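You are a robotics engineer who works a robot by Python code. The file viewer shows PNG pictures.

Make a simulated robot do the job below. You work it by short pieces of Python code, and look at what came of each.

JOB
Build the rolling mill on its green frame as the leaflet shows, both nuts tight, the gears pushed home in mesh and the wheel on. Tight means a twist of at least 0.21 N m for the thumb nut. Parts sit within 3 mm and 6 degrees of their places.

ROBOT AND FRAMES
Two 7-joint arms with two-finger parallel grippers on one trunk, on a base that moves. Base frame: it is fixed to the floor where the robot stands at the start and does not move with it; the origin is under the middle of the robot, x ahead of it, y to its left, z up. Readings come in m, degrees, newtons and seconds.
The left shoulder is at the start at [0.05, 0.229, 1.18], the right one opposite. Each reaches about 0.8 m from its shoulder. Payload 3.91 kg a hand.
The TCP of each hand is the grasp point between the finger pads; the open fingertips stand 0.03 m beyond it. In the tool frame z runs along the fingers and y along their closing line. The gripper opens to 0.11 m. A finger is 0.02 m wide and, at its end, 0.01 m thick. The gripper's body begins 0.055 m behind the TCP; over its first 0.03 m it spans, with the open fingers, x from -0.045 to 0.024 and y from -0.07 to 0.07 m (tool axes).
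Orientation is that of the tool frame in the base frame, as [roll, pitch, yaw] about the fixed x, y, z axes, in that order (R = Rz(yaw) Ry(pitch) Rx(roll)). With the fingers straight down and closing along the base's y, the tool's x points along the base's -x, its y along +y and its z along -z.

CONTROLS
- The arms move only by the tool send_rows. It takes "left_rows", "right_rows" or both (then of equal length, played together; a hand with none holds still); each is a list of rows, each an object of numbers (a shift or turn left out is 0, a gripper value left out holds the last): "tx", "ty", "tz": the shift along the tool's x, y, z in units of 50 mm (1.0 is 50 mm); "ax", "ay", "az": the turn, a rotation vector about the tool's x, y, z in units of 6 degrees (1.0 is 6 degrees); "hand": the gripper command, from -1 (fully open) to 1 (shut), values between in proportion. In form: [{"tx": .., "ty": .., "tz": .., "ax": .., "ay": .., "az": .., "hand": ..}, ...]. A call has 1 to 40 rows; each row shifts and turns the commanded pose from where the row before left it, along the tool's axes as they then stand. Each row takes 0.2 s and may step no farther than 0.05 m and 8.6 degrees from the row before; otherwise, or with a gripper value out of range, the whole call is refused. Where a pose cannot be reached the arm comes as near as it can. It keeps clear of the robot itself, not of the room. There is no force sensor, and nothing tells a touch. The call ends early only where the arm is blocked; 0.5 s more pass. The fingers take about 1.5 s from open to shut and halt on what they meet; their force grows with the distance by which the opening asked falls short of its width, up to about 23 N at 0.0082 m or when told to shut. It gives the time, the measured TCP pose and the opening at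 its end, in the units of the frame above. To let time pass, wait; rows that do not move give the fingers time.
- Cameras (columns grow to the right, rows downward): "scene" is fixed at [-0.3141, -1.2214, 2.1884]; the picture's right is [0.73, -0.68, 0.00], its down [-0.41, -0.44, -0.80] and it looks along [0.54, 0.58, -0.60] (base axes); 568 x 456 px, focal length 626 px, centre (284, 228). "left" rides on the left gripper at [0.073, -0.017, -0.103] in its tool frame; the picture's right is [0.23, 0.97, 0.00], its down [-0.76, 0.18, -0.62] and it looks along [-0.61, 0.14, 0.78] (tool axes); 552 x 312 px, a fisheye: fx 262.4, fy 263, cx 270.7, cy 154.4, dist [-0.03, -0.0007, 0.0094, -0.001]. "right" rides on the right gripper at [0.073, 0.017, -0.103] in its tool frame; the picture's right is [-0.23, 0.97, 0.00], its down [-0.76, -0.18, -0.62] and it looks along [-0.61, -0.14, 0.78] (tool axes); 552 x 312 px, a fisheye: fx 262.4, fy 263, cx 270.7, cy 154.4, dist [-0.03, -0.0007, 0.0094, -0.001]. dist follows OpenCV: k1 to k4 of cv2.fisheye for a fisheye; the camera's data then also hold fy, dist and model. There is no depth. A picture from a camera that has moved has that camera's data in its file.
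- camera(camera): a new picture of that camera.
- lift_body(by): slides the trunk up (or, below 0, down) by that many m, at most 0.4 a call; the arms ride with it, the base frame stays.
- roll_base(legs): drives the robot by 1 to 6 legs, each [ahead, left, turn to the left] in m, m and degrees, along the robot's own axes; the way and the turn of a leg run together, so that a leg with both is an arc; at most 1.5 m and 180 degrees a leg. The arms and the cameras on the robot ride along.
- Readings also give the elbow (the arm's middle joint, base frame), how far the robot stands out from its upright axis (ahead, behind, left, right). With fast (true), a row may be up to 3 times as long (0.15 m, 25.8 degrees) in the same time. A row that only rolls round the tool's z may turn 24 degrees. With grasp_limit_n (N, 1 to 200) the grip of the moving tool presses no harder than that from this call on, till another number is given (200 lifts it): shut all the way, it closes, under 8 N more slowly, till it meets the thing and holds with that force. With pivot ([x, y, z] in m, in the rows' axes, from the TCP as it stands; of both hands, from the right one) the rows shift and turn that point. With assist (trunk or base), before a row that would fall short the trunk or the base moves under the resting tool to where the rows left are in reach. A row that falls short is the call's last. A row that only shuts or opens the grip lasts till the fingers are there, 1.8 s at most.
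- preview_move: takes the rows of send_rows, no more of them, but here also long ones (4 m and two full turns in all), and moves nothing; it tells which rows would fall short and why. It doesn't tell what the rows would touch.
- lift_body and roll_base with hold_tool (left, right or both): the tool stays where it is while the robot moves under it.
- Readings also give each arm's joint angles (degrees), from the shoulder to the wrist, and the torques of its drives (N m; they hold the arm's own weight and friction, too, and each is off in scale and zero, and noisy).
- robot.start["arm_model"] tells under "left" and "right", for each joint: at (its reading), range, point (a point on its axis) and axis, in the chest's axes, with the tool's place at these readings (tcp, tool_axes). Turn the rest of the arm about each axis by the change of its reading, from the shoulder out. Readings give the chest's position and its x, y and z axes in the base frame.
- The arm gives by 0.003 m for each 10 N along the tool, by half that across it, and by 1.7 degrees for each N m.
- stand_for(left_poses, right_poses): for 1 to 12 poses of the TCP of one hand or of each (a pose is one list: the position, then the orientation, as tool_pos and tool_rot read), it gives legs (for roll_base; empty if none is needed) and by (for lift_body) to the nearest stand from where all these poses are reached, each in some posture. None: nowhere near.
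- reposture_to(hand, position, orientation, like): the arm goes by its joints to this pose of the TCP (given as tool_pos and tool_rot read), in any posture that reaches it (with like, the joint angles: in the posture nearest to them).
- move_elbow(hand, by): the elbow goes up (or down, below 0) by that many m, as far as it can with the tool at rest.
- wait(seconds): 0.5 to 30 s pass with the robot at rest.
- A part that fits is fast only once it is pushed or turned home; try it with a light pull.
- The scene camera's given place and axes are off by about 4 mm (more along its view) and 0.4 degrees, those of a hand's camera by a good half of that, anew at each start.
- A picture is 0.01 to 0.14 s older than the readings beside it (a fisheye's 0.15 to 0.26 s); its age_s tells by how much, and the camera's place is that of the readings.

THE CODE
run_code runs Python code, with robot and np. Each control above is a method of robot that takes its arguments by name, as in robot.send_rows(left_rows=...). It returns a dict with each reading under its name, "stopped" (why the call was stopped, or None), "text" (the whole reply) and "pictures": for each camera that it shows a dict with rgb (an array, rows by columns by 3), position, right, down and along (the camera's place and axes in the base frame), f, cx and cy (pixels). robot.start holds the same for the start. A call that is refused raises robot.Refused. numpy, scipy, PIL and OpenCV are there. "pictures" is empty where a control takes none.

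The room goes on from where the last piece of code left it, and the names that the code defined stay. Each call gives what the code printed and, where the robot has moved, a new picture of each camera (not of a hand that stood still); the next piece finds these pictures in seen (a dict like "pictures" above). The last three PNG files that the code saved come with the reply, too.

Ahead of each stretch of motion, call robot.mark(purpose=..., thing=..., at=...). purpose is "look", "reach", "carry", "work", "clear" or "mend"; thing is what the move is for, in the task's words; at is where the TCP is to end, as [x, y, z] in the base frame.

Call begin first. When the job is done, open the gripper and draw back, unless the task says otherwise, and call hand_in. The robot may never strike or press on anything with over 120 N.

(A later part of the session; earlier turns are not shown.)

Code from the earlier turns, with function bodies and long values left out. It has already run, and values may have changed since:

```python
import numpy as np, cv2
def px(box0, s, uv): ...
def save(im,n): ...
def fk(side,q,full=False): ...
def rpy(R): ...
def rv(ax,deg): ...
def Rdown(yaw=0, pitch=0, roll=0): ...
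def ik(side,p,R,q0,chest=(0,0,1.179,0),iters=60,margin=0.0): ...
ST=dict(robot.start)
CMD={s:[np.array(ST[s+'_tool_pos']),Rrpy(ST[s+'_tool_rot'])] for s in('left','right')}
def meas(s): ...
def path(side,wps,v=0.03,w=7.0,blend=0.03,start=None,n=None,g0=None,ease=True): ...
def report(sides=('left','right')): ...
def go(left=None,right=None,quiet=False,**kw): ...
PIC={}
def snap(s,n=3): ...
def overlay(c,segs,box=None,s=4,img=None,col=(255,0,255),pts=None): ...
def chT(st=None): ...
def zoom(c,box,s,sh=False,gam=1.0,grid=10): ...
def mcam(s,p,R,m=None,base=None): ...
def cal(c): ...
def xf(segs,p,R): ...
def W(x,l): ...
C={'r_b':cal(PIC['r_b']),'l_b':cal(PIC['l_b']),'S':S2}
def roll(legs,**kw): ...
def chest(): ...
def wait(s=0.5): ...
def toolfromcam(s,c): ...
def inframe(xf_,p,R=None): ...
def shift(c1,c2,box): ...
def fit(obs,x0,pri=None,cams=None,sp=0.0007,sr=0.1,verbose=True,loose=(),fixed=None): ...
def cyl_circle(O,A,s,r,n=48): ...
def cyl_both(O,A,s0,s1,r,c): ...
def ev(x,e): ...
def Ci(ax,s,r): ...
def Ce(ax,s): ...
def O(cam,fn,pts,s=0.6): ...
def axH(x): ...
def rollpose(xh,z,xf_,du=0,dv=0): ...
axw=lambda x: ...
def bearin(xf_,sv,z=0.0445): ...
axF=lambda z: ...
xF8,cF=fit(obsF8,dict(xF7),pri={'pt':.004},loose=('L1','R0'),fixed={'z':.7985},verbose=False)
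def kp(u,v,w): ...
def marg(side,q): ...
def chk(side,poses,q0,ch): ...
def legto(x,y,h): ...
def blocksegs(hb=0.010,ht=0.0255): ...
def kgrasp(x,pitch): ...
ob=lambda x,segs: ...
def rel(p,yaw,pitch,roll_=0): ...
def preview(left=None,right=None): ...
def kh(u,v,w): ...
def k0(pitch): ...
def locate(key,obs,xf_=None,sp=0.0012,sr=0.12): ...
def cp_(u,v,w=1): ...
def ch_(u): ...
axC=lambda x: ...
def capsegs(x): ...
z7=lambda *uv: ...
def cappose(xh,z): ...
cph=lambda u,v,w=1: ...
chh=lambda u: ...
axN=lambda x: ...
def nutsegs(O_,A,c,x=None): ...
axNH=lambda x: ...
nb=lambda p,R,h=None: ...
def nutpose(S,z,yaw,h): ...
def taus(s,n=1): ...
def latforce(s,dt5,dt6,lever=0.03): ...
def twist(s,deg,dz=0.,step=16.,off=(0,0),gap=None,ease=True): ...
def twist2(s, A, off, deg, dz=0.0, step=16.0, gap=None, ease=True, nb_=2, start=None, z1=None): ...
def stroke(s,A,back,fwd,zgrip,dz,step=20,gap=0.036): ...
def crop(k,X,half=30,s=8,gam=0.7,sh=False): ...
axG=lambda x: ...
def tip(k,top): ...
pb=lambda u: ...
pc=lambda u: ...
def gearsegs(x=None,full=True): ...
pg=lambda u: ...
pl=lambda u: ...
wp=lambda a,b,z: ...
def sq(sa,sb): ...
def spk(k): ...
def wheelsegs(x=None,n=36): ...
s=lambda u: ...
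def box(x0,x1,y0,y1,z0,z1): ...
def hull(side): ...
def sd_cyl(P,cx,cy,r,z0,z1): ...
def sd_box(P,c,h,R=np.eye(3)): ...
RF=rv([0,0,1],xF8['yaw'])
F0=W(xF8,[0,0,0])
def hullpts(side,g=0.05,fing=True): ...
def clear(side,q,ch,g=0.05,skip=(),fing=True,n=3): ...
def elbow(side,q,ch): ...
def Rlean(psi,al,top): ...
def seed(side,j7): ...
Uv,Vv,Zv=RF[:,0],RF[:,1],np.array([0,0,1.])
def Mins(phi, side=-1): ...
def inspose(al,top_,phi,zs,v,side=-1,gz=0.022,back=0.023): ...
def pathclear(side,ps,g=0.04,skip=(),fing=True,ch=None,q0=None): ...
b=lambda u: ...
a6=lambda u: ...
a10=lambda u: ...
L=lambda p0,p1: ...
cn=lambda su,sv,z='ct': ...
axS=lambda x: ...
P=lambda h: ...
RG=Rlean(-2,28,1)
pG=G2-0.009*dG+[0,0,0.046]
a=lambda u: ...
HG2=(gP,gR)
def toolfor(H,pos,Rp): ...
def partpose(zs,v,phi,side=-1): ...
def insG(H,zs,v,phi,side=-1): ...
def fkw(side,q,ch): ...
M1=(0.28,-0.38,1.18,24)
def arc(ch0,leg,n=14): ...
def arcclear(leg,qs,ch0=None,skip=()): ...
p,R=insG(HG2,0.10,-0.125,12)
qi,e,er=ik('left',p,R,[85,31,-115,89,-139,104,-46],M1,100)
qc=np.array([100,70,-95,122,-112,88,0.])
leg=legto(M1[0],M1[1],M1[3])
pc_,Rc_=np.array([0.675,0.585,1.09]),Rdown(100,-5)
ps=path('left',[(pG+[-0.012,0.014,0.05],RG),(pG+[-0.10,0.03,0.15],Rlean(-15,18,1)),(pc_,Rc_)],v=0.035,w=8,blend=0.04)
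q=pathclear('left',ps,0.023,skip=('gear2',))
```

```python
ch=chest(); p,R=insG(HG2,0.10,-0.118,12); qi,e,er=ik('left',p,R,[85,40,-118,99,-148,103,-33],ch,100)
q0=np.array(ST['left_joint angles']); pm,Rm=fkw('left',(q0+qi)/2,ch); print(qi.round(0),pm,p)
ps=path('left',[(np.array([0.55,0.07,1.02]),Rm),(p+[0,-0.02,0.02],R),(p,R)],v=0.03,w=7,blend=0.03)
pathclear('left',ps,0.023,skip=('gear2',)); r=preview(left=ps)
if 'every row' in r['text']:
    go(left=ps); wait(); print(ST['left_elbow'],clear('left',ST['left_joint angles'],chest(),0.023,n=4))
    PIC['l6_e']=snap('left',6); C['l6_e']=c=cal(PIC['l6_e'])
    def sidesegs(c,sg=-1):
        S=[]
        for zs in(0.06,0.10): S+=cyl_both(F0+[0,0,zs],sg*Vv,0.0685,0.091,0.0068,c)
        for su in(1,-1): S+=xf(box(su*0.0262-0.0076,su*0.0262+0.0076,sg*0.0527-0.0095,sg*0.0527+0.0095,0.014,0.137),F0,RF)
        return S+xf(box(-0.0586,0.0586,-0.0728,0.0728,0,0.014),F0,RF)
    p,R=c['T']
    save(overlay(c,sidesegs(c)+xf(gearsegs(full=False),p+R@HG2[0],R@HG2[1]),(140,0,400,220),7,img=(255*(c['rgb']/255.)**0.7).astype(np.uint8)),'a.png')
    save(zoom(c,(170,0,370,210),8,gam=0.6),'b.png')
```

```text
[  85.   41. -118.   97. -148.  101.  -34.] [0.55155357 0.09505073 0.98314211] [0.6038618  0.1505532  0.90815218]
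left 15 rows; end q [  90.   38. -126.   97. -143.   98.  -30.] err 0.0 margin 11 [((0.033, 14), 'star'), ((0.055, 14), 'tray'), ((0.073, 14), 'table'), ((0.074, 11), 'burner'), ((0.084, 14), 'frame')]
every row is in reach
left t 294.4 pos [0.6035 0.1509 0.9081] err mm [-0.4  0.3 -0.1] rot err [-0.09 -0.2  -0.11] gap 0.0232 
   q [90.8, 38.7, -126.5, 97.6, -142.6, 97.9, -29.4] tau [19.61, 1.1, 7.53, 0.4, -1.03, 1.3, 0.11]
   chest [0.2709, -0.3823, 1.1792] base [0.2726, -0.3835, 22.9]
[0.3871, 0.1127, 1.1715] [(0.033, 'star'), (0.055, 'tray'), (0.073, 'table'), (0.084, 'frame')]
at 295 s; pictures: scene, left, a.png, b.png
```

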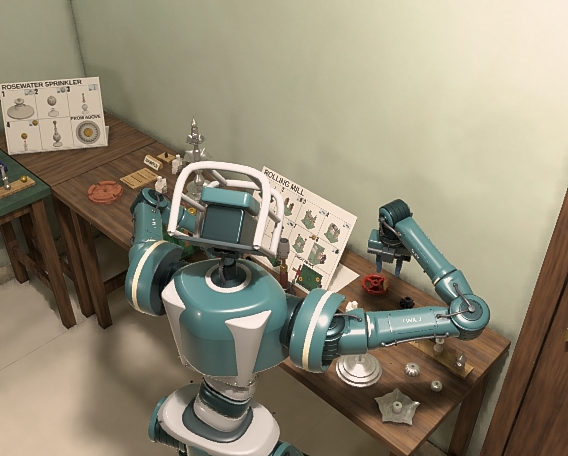

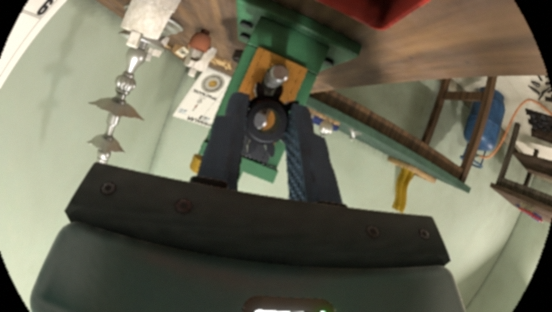

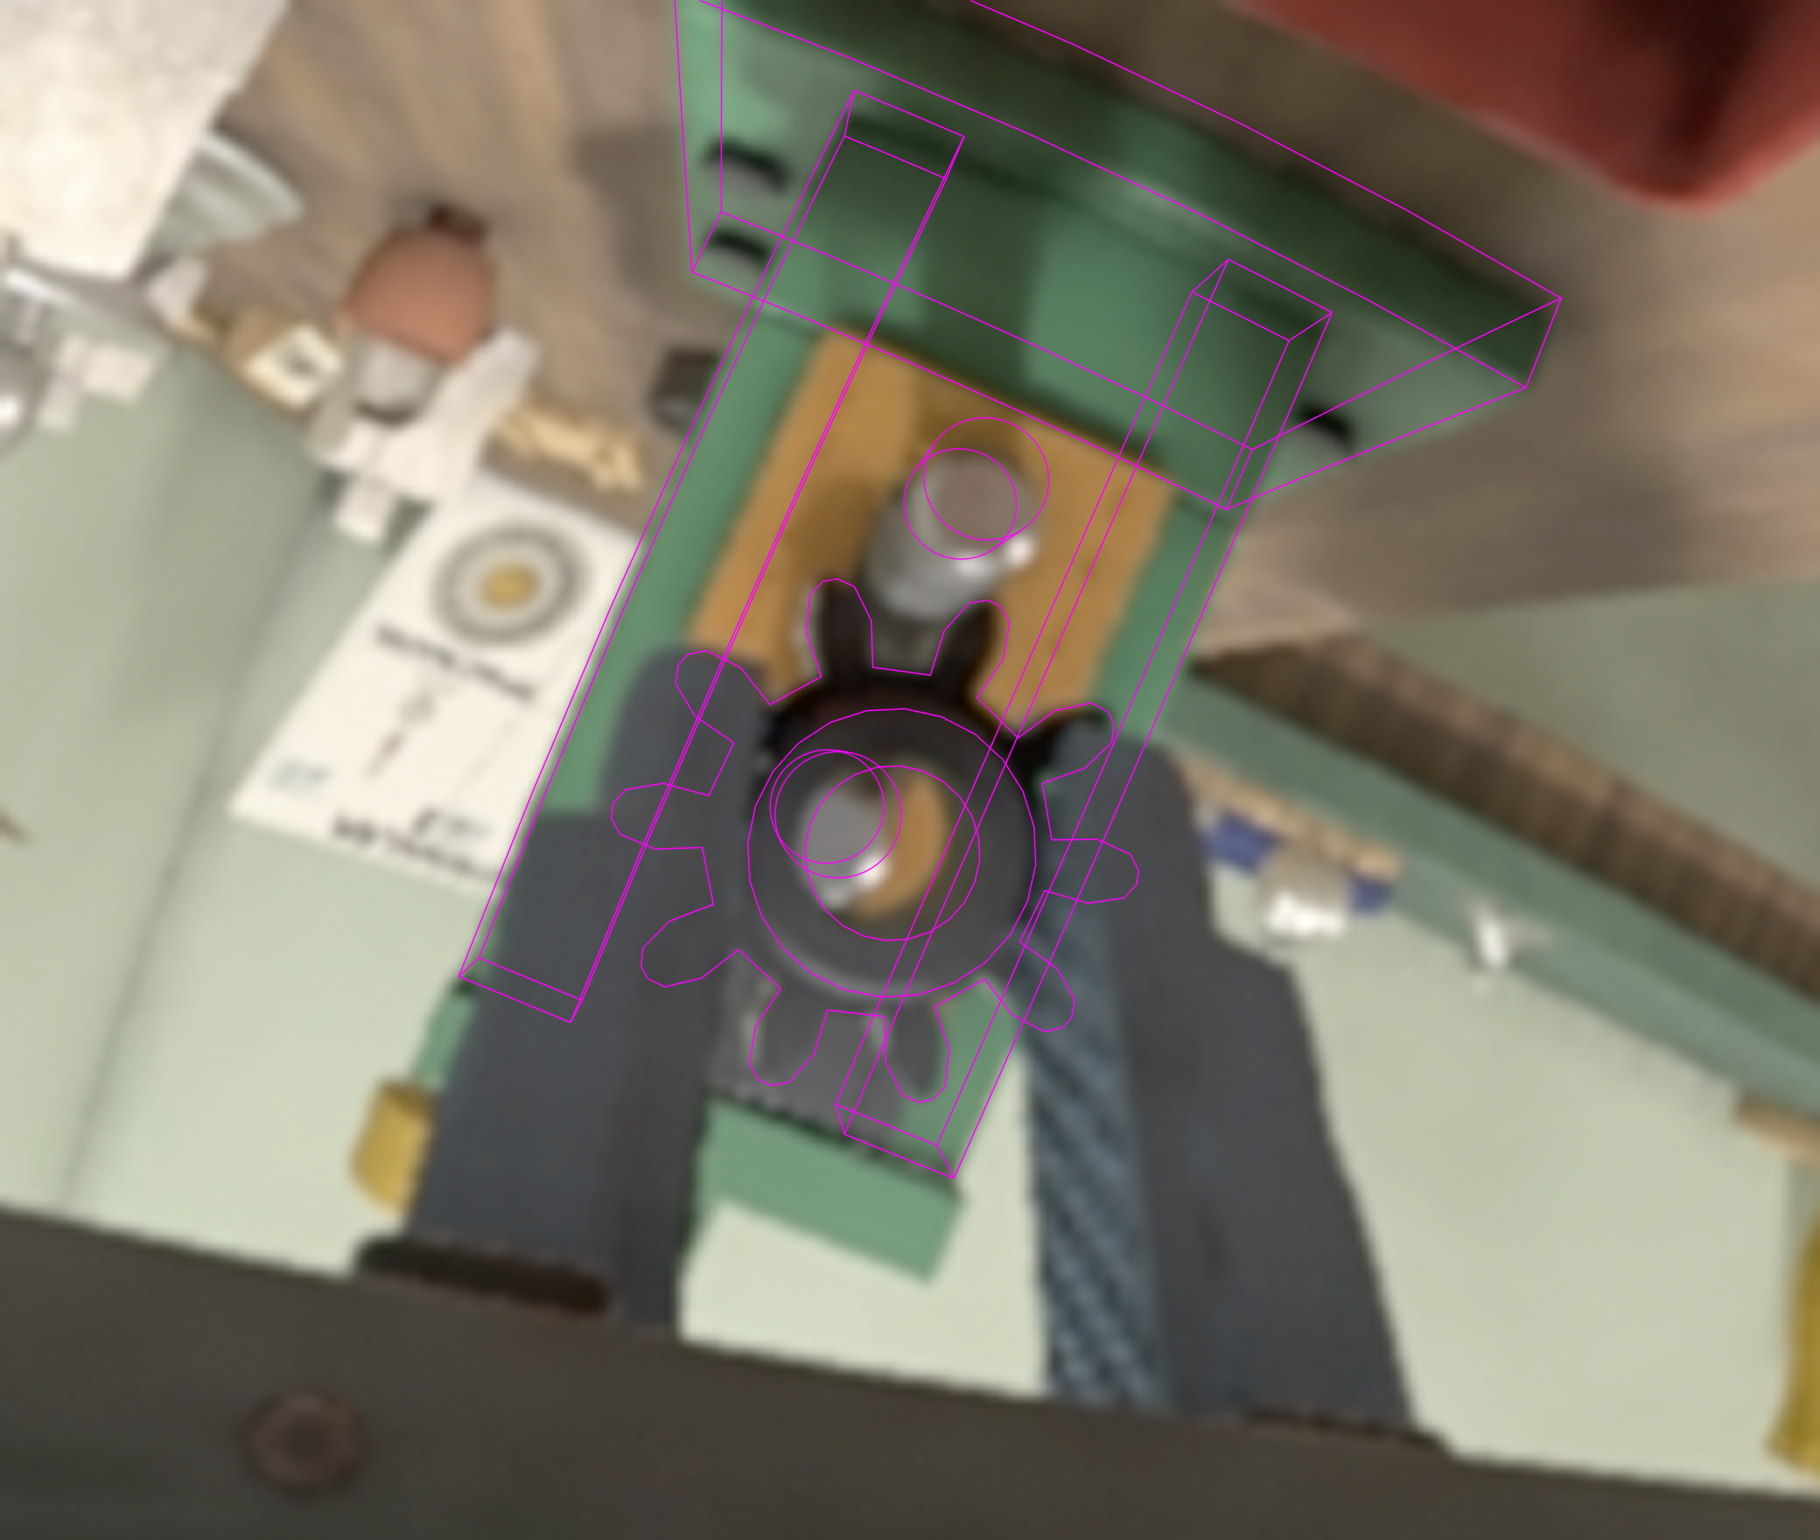

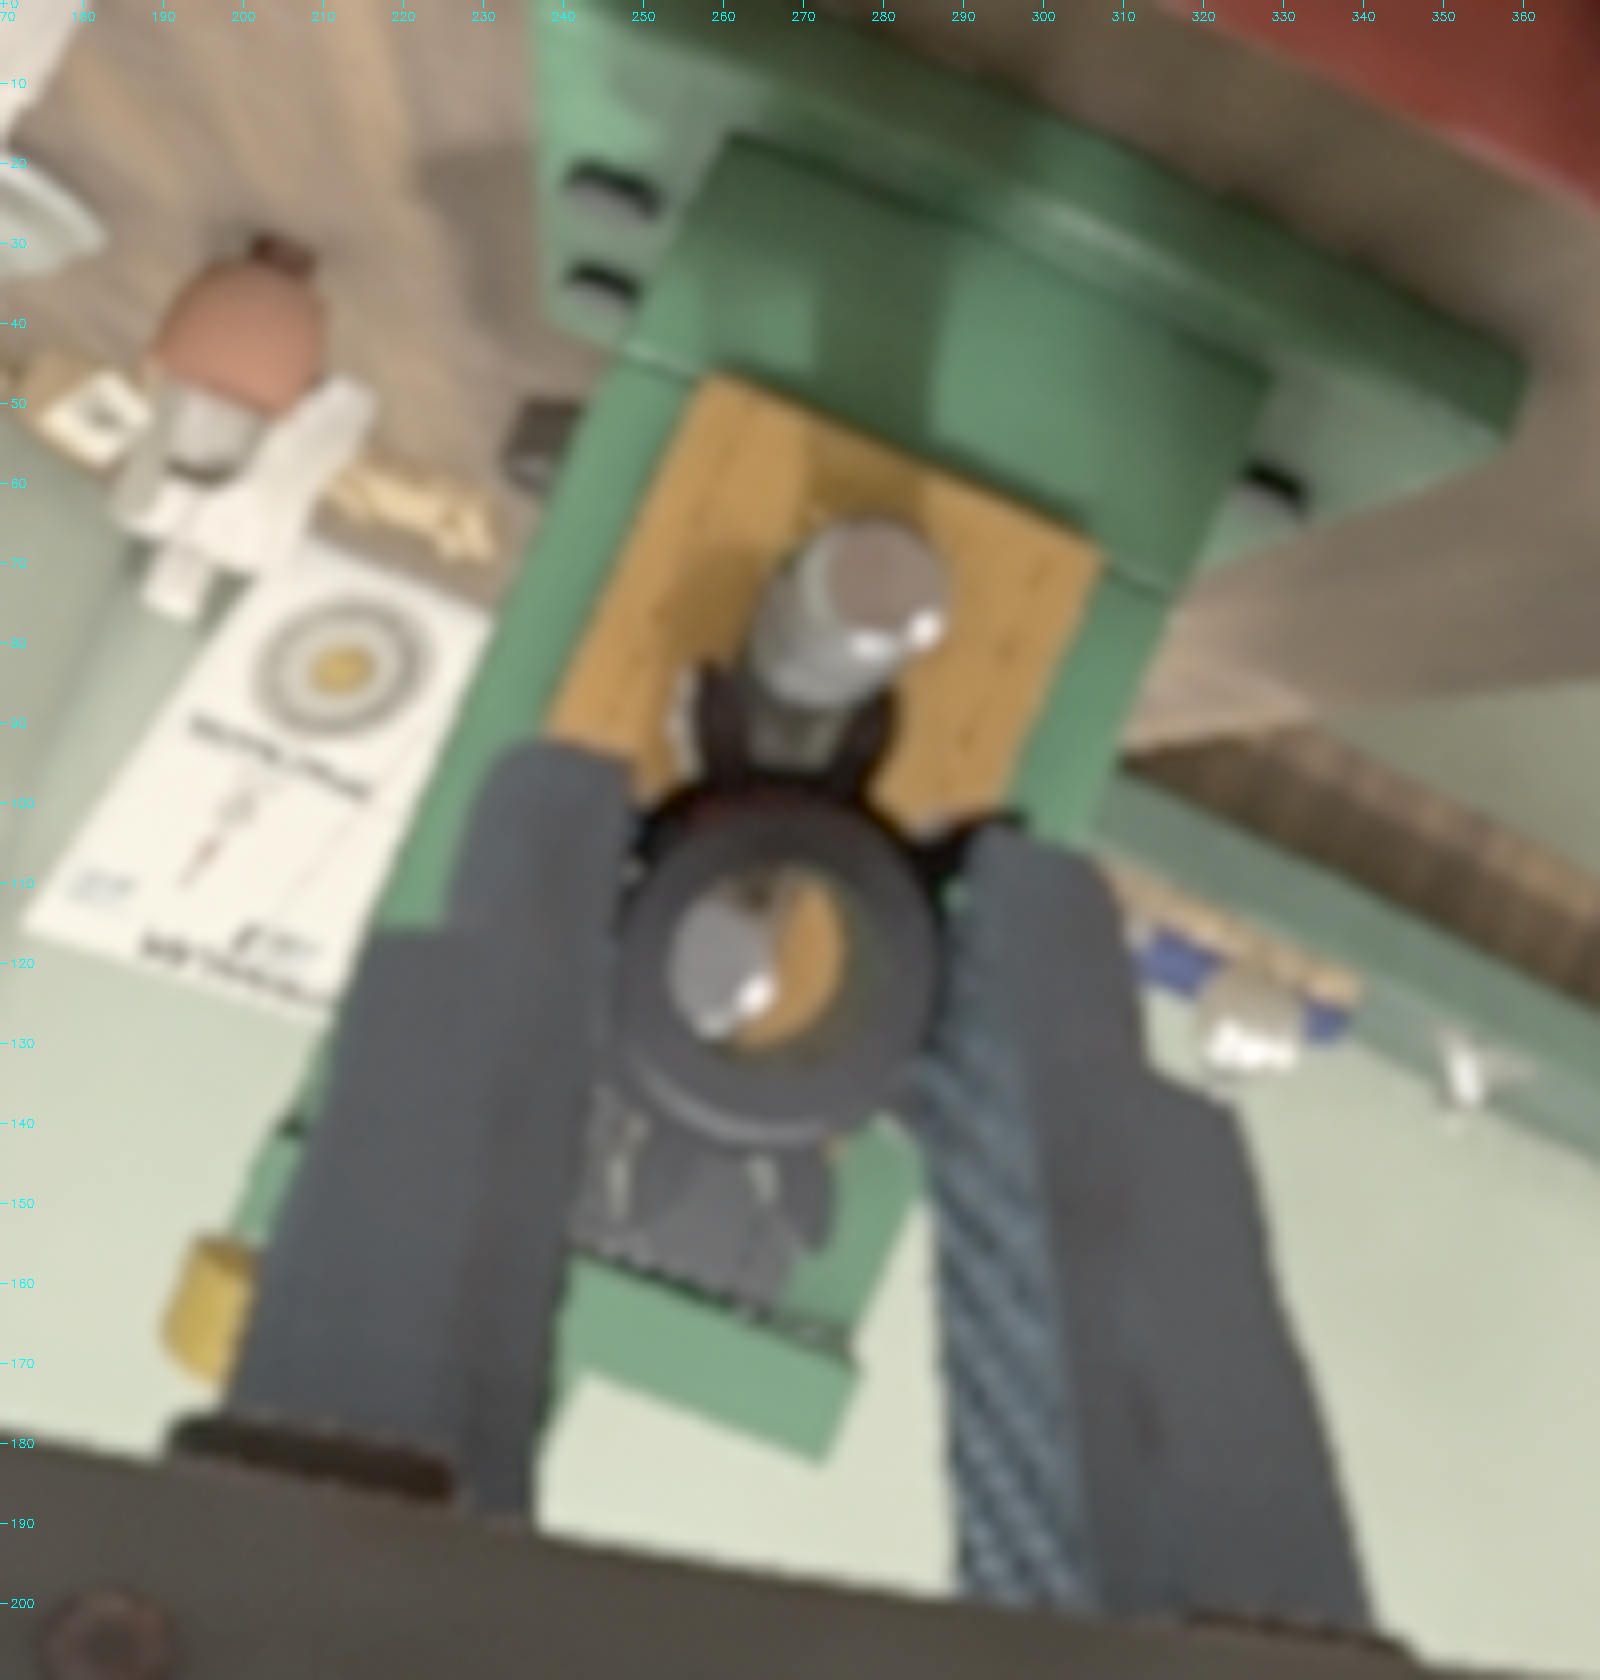

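```python
a=lambda u:px((170,0),8,u); k='l6_e'
axU=lambda x:(W(x,[x['u2'],0,x['z2']]),-Vv); axL=lambda x:(W(x,[x['u1'],0,x['z1']]),-Vv)
Wp=lambda *l:(lambda x:W(x,[ev(x,e) for e in l]))
Ln=lambda l0,l1:(lambda x:np.linspace(W(x,[ev(x,e) for e in l0]),W(x,[ev(x,e) for e in l1]),14))
obs=O(k,Ci(axL,0.0905,'rs'),[a(u) for u in[(875,520),(948,585),(820,540),(930,545)]],0.4)+[(k,Ce(axL,0.091),a((880,575)),0.7)]
obs+=O(k,Ci(axU,0.0905,'rs'),[a(u) for u in[(778,965),(712,1038),(745,905),(760,1015)]],0.4)
obs+=[(k,Wp(-0.0586,-0.0728,0.014),a((1508,442))),(k,Wp(-0.0586,-0.0728,0.),a((1533,372))),(k,Wp(-0.0354,-0.065,'ct'),a((825,1468))),(k,Wp(-0.0354,-0.065,'cb'),a((862,1375))),
 (k,Wp(0.0338,-0.0621,0.014),a((728,132))),(k,Wp(-0.0338,-0.0621,0.014),a((1278,378)))]
obs+=O(k,Ln((0.0338,-0.0621,0.),(0.0338,-0.0621,0.14)),[a(u) for u in[(490,620),(375,900)]])+O(k,Ln((-0.0338,-0.0621,0.),(-0.0338,-0.0621,0.14)),[a(u) for u in[(1175,600),(1085,850),(885,1285)]])
xs,cs=fit(obs,dict(xF8,u1=0,u2=0,z1=0.06,z2=0.1,rs=0.0066,ct=0.148,cb=0.137),fixed=xF8,pri=dict(rs=0.0003),sp=0.0012,sr=0.15)
cl=cs[k]; pT,RT=toolfromcam('left',cl); gp=pT+RT@HG2[0]; gRw=RT@HG2[1]
print('gear face in frame',inframe(xF8,gp),'axis',RF.T@gRw[:,2]); print('tool',pT,CMD['left'][0])
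S=cyl_both(*axU(xs),0.0685,0.091,xs['rs'],cl)+cyl_both(*axL(xs),0.0685,0.091,xs['rs'],cl)+[cyl_circle(gp,gRw[:,2],s_,0.0068) for s_ in(0,0.0267)]
save(overlay(cl,S,(235,55,300,145),14,img=(255*(cl['rgb']/255.)**0.6).astype(np.uint8)),'a.png')
```

```text
u1 -0.0001±0.0003, u2 -0.0000±0.0004, z1 0.0612±0.0006, z2 0.1009±0.0006, rs 0.0067±0.0002, ct 0.1476±0.0008, cb 0.1363±0.0008
res rms 1.33 big [('l6_e', (358.0625, 54.8125), np.float64(4.6)), ('l6_e', (361.1875, 46.0625), np.float64(-2.3)), ('l6_e', (305.1875, 105.8125), np.float64(-2.2))]
   [('l6_e', [0.4, 0.1, -2.1], [-0.15, 0.05, -0.04])]
gear face in frame [-0.0005638  -0.1185618   0.09763369] axis [-0.00353416 -0.99998462  0.00427538]
tool [0.60314531 0.14999569 0.90598092] [0.6038618  0.1505532  0.90815218]
at 295 s; pictures: a.png
```

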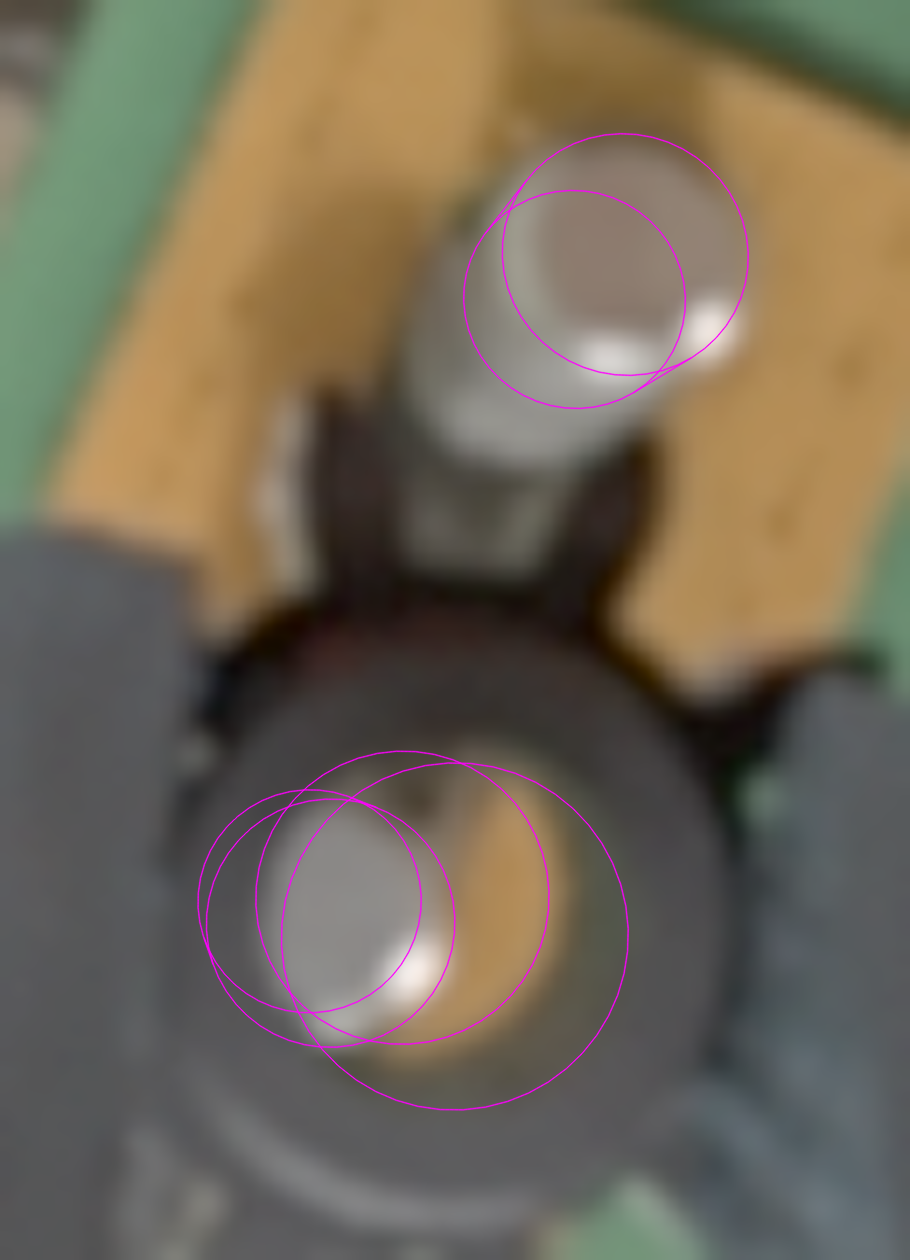

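```python
p,R=CMD['left']; cur=inframe(xF8,gp); d=RF@(np.array([xs['u2'],-0.0965,xs['z2']])-cur)
go(left=path('left',[(p+d,R)],v=0.01)); wait()
PIC['l6_f']=snap('left',8); C['l6_f']=c=cal(PIC['l6_f'])
pT2,RT2=pT+d,RT; c2=mcam('left',pT2,RT2,base=PIC['l6_f']); gp2=pT2+RT2@HG2[0]
S=cyl_both(*axU(xs),0.0685,0.091,xs['rs'],c2)[2:]+cyl_both(*axL(xs),0.0685,0.091,xs['rs'],c2)[3:]+[cyl_circle(gp2,gRw[:,2],s_,0.0068) for s_ in(0,0.0267)]
save(np.hstack([overlay(c2,S,(235,45,305,145),13,img=(255*(c2['rgb']/255.)**0.6).astype(np.uint8)),zoom(c2,(235,45,305,145),13,gam=0.6)]),'a.png')
save(zoom(c2,(170,100,330,210),8,gam=0.7),'b.png')
```

```text
left t 296.3 pos [0.6032 0.1718 0.9111] err mm [ 0.1 -0.8 -0.3] rot err [ 0.01 -0.16 -0.01] gap 0.0232 
   q [91.8, 40.9, -127.1, 96.2, -143.5, 95.0, -31.6] tau [18.98, 1.27, 7.28, -0.71, -1.24, 1.13, 0.03]
   chest [0.2709, -0.3824, 1.1792] base [0.2726, -0.3835, 22.9]
at 297 s; pictures: scene, left, a.png, b.png
```

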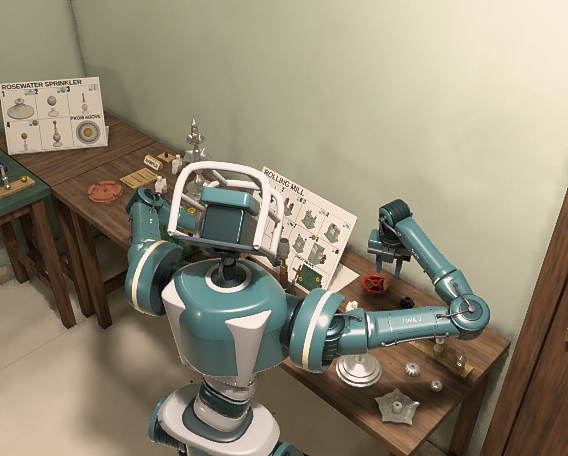

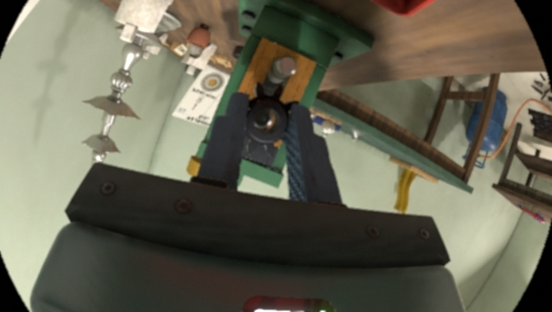

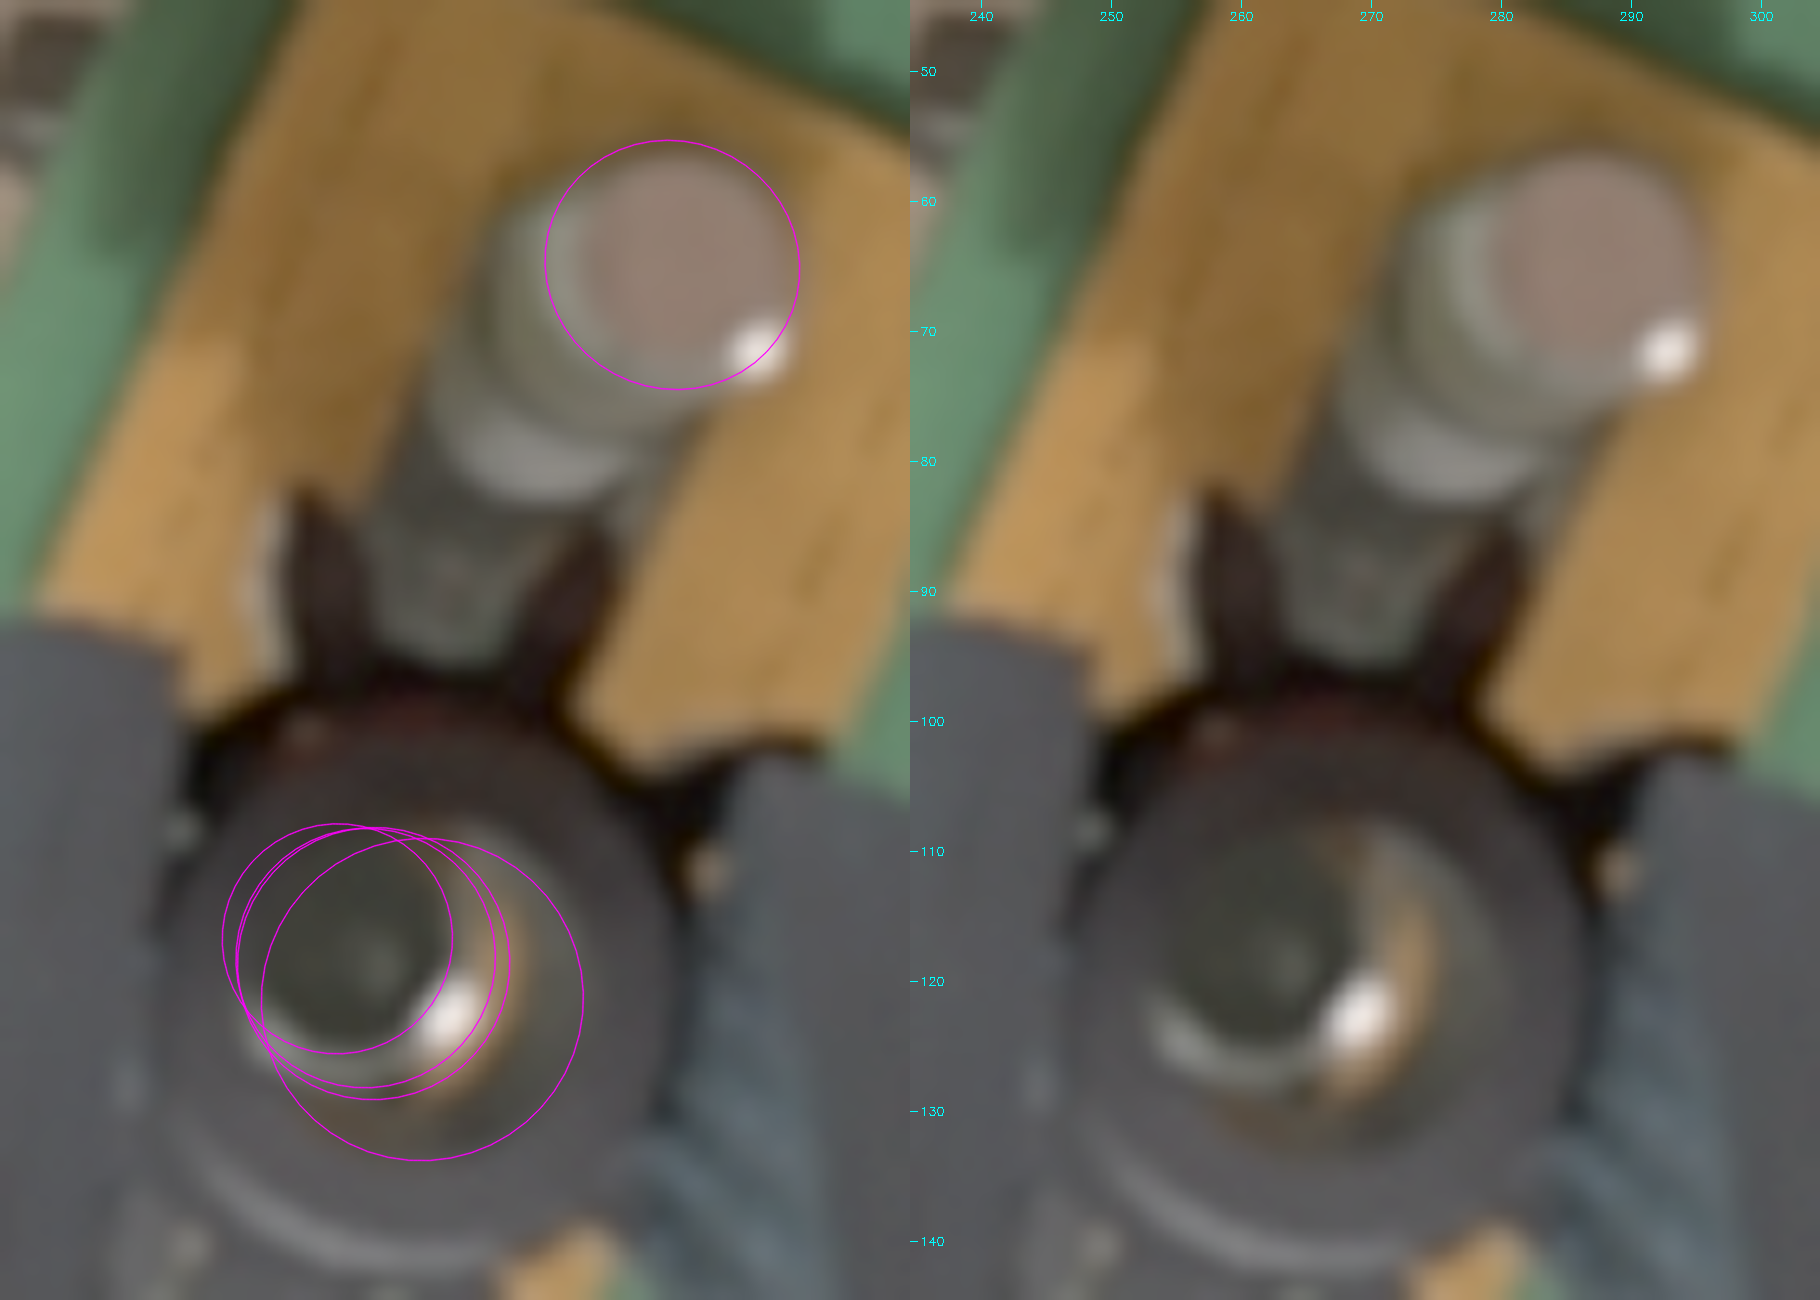

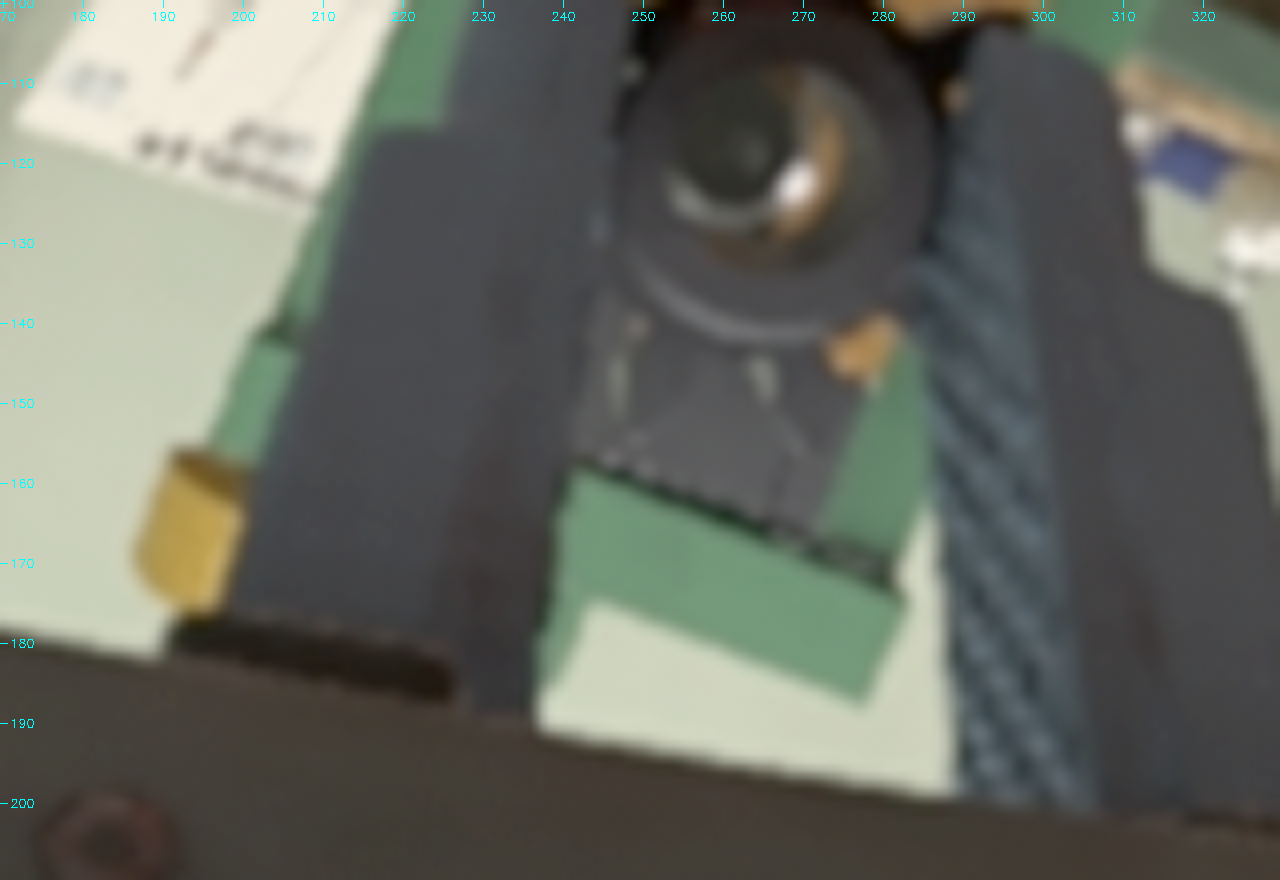

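```python
robot.mark(purpose='work',thing='push the first gear home on the upper shaft',at=insG(HG2,0.101,-0.068,12)[0].round(3).tolist())
p0G,R0G=CMD['left'][0].copy(),CMD['left'][1].copy(); v0=-0.0965
PV=lambda v:p0G+Vv*(v-v0)+Uv*0.0002
def ferr(s): return ((RF.T@(meas(s)[0]-CMD[s][0]))*1000).round(1)
def force(s,tau0):
    q=ST[s+'_joint angles']; p,R,pts,axs=fk(s,q,True); J=np.cross(axs,p+R[:,2]*0.025-pts); w=np.array([.5,.5,.6,.6,1,1,1])
    F=np.linalg.lstsq(J*w[:,None],(taus(s)-tau0)*w,rcond=None)[0]; return (RF.T@chT()[1]@F).round(1)
tau0=taus('left')
go(left=path('left',[(PV(-0.084),R0G)],v=0.0032,ease=False)); print(ferr('left'),force('left',tau0))
if abs(ferr('left')[1])<2.8:
    go(left=path('left',[(PV(-0.072),R0G)],v=0.004,ease=False)); print(ferr('left'),force('left',tau0))
PIC['l6_g']=snap('left',4)
save(zoom(PIC['l6_g'],(215,35,325,175),8,gam=0.6),'a.png')
```

```text
left t 297.9 pos [0.6024 0.1854 0.9122] err mm [-0.1  0.3  0.8] rot err [ 0.03 -0.21 -0.09] gap 0.0232 
   q [92.1, 42.0, -127.5, 95.0, -144.1, 93.2, -32.8] tau [19.85, 1.6, 7.52, -0.41, -1.1, 1.14, 0.03]
   chest [0.2709, -0.3823, 1.1792] base [0.2726, -0.3835, 22.9]
[-0.1  0.3  0.8] [0.3 0.5 0.1]
left t 298.9 pos [0.6014 0.1978 0.9112] err mm [-0.4  0.7 -0.2] rot err [-0.07 -0.25  0.01] gap 0.0232 
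   q [92.2, 42.9, -127.8, 93.9, -144.7, 91.5, -33.8] tau [19.84, 1.57, 6.89, -0.3, -1.18, 1.33, 0.13]
   chest [0.2708, -0.3823, 1.1792] base [0.2726, -0.3835, 22.9]
[-0.4  0.7 -0.2] [-0.5  0.4  0.4]
at 299 s; pictures: scene, left, a.png
```

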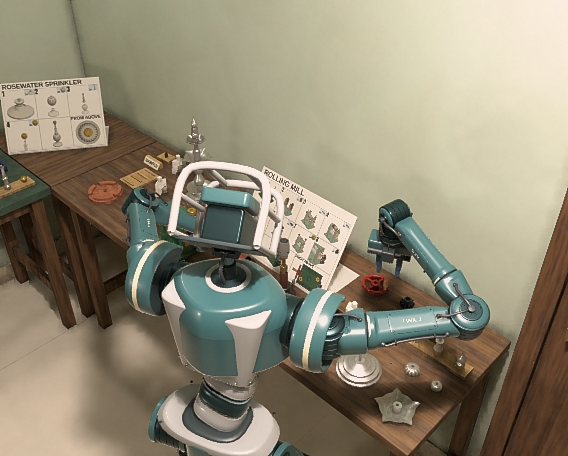

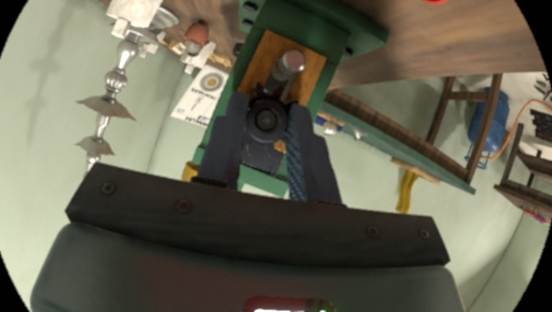

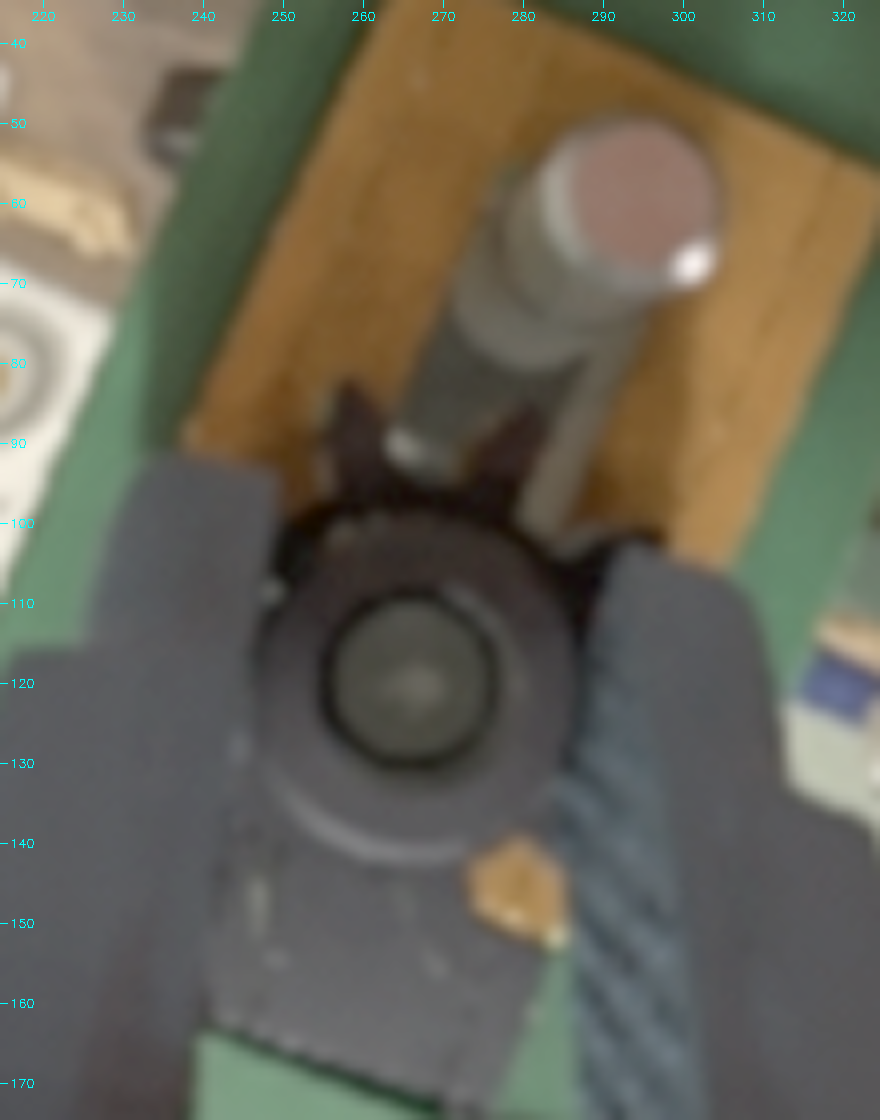

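```python
for v in(-0.068,-0.065,-0.062):
    go(left=path('left',[(PV(v),R0G)],n=2,ease=False),quiet=True); F=force('left',tau0); print(v,ferr('left'),F,ST['left_finger_gap'],'face v',round(v+ferr('left')[1]/1000,4))
    if F[1]>17: break
PIC['l6_h']=snap('left',4)
save(np.hstack([zoom(PIC[k],(215,35,325,175),8,gam=0.6) for k in('l6_g','l6_h')]),'a.png')
```

```text
-0.068 [-0.5 -2.6 -0.1] [ 1.6  5.  -1.5] 0.0232 face v -0.0706
-0.065 [-0.5 -2.9 -0.1] [-0.1  6.9  0. ] 0.0232 face v -0.0679
-0.062 [-0.4 -5.9 -0. ] [ 1.6 12.6 -0.3] 0.0232 face v -0.0679
at 301 s; pictures: scene, left, a.png
```

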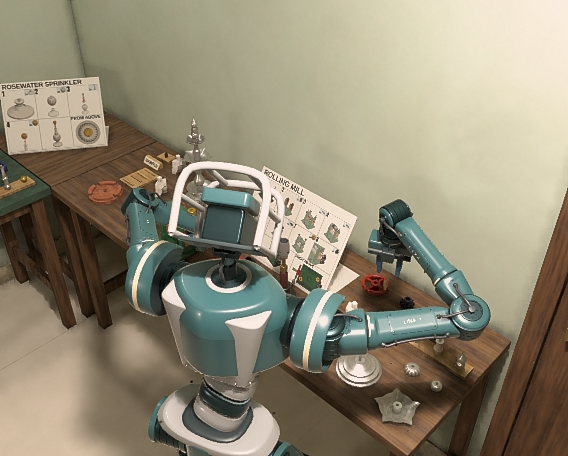

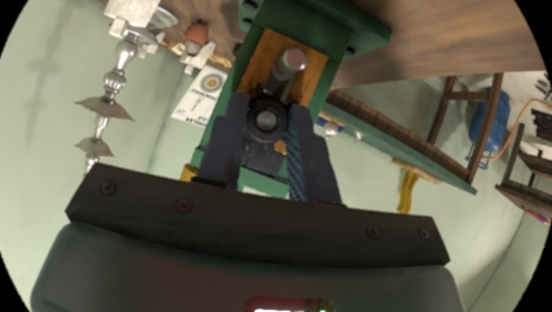

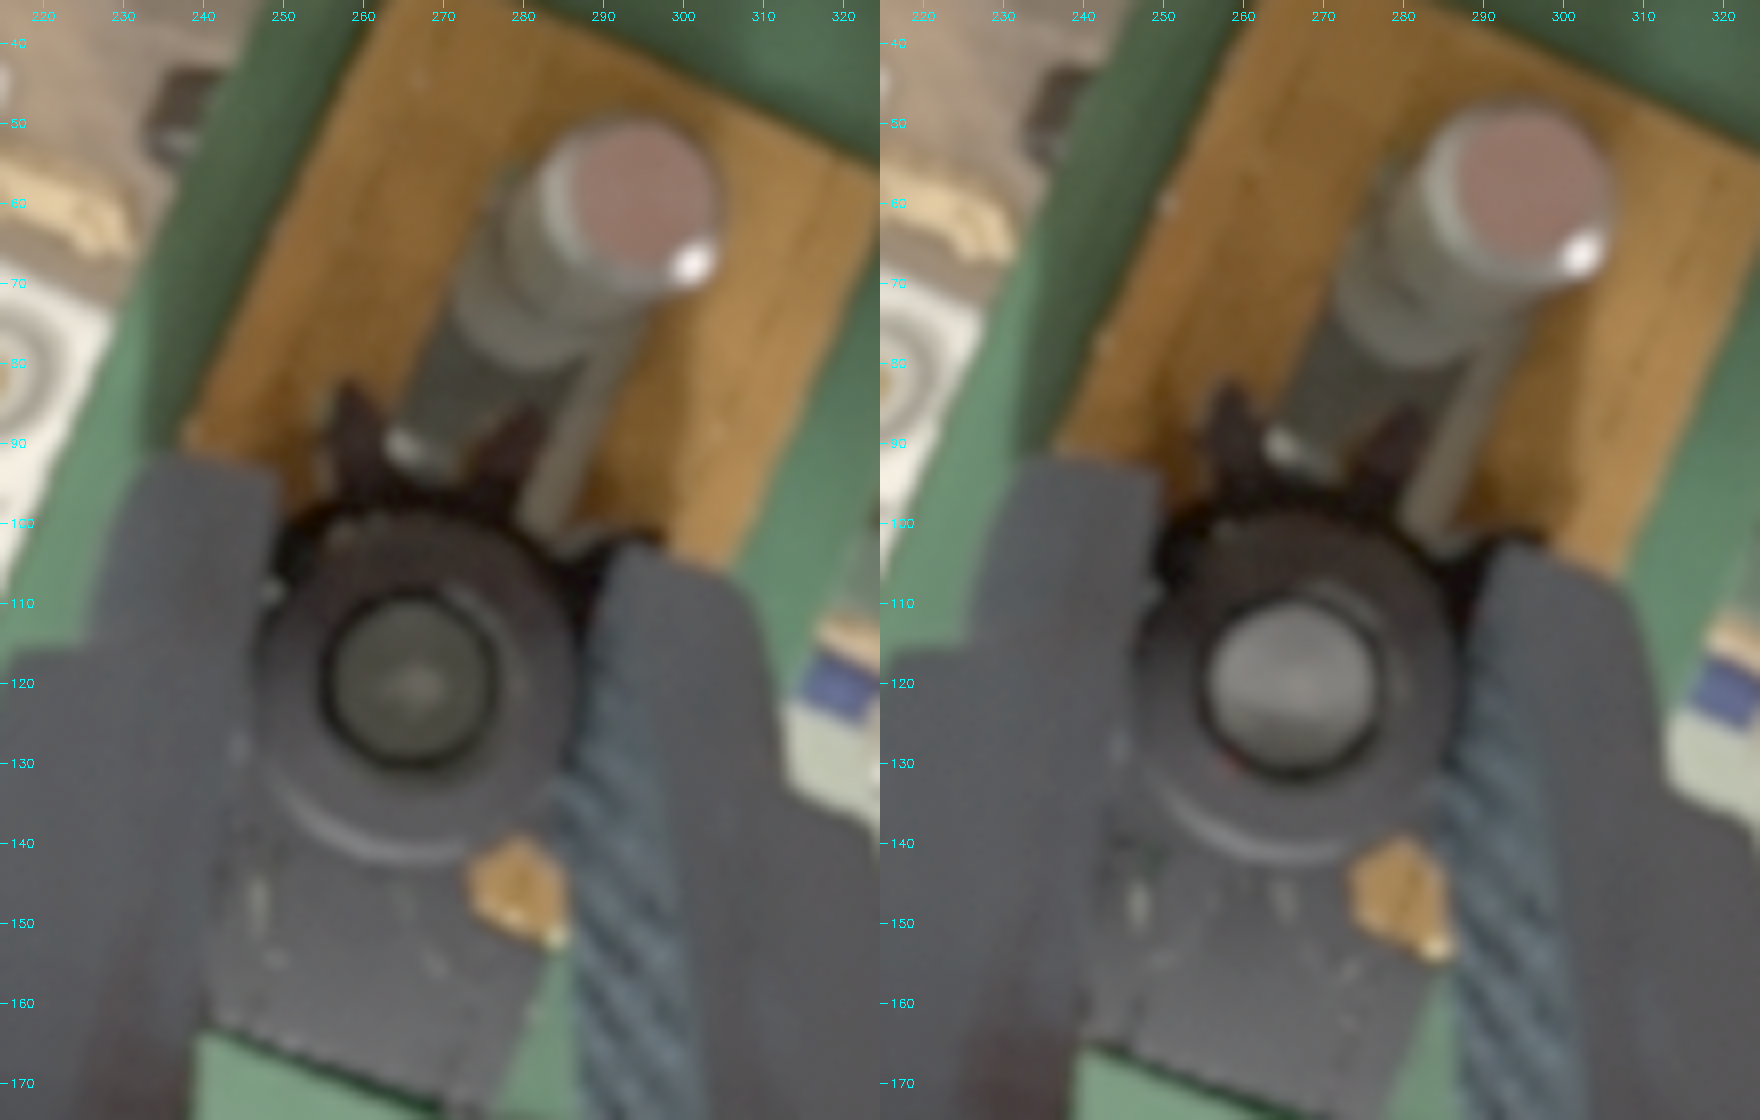

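```python
go(left=path('left',[(PV(-0.058),R0G)],n=2,ease=False),quiet=True); F=force('left',tau0); print(ferr('left'),F,'face v',round(-0.058+ferr('left')[1]/1000,4))
PIC['l6_i']=snap('left',4)
robot.mark(purpose='work',thing='try the first gear with a light pull',at=PV(-0.068).round(3).tolist())
go(left=path('left',[(PV(-0.0695),R0G)],n=4,ease=False),quiet=True); F=force('left',tau0); print(ferr('left'),F,'face v',round(-0.0695+ferr('left')[1]/1000,4))
wait(); F=force('left',tau0); print(ferr('left'),F)
PIC['l6_j']=snap('left',4)
save(np.hstack([zoom(PIC[k],(215,35,325,175),8,gam=0.6) for k in('l6_i','l6_j')]),'a.png')
for k in('l6_g','l6_i','l6_j'): print(k,shift(PIC['l6_h'],PIC[k],(280,42,312,76)),shift(PIC['l6_h'],PIC[k],(250,105,283,138)))
```

```text
[-0.3 -9.6 -0. ] [ 5.8 19.2 -1.3] face v -0.0676
[-0.7  1.7 -0.2] [-0.6 -1.8 -1.9] face v -0.0678
[-0.7  1.7 -0.3] [ 0.1 -2.6 -2.2]
l6_g (array([-0.95,  1.22]), 0.972) (array([ 0.84, -1.14]), 0.639)
l6_i (array([ 0.01, -0.02]), 0.998) (array([-0.02,  0.05]), 0.999)
l6_j (array([-0.06, -0.38]), 0.987) (array([ 0.05, -0.05]), 0.994)
at 303 s; pictures: scene, a.png
```

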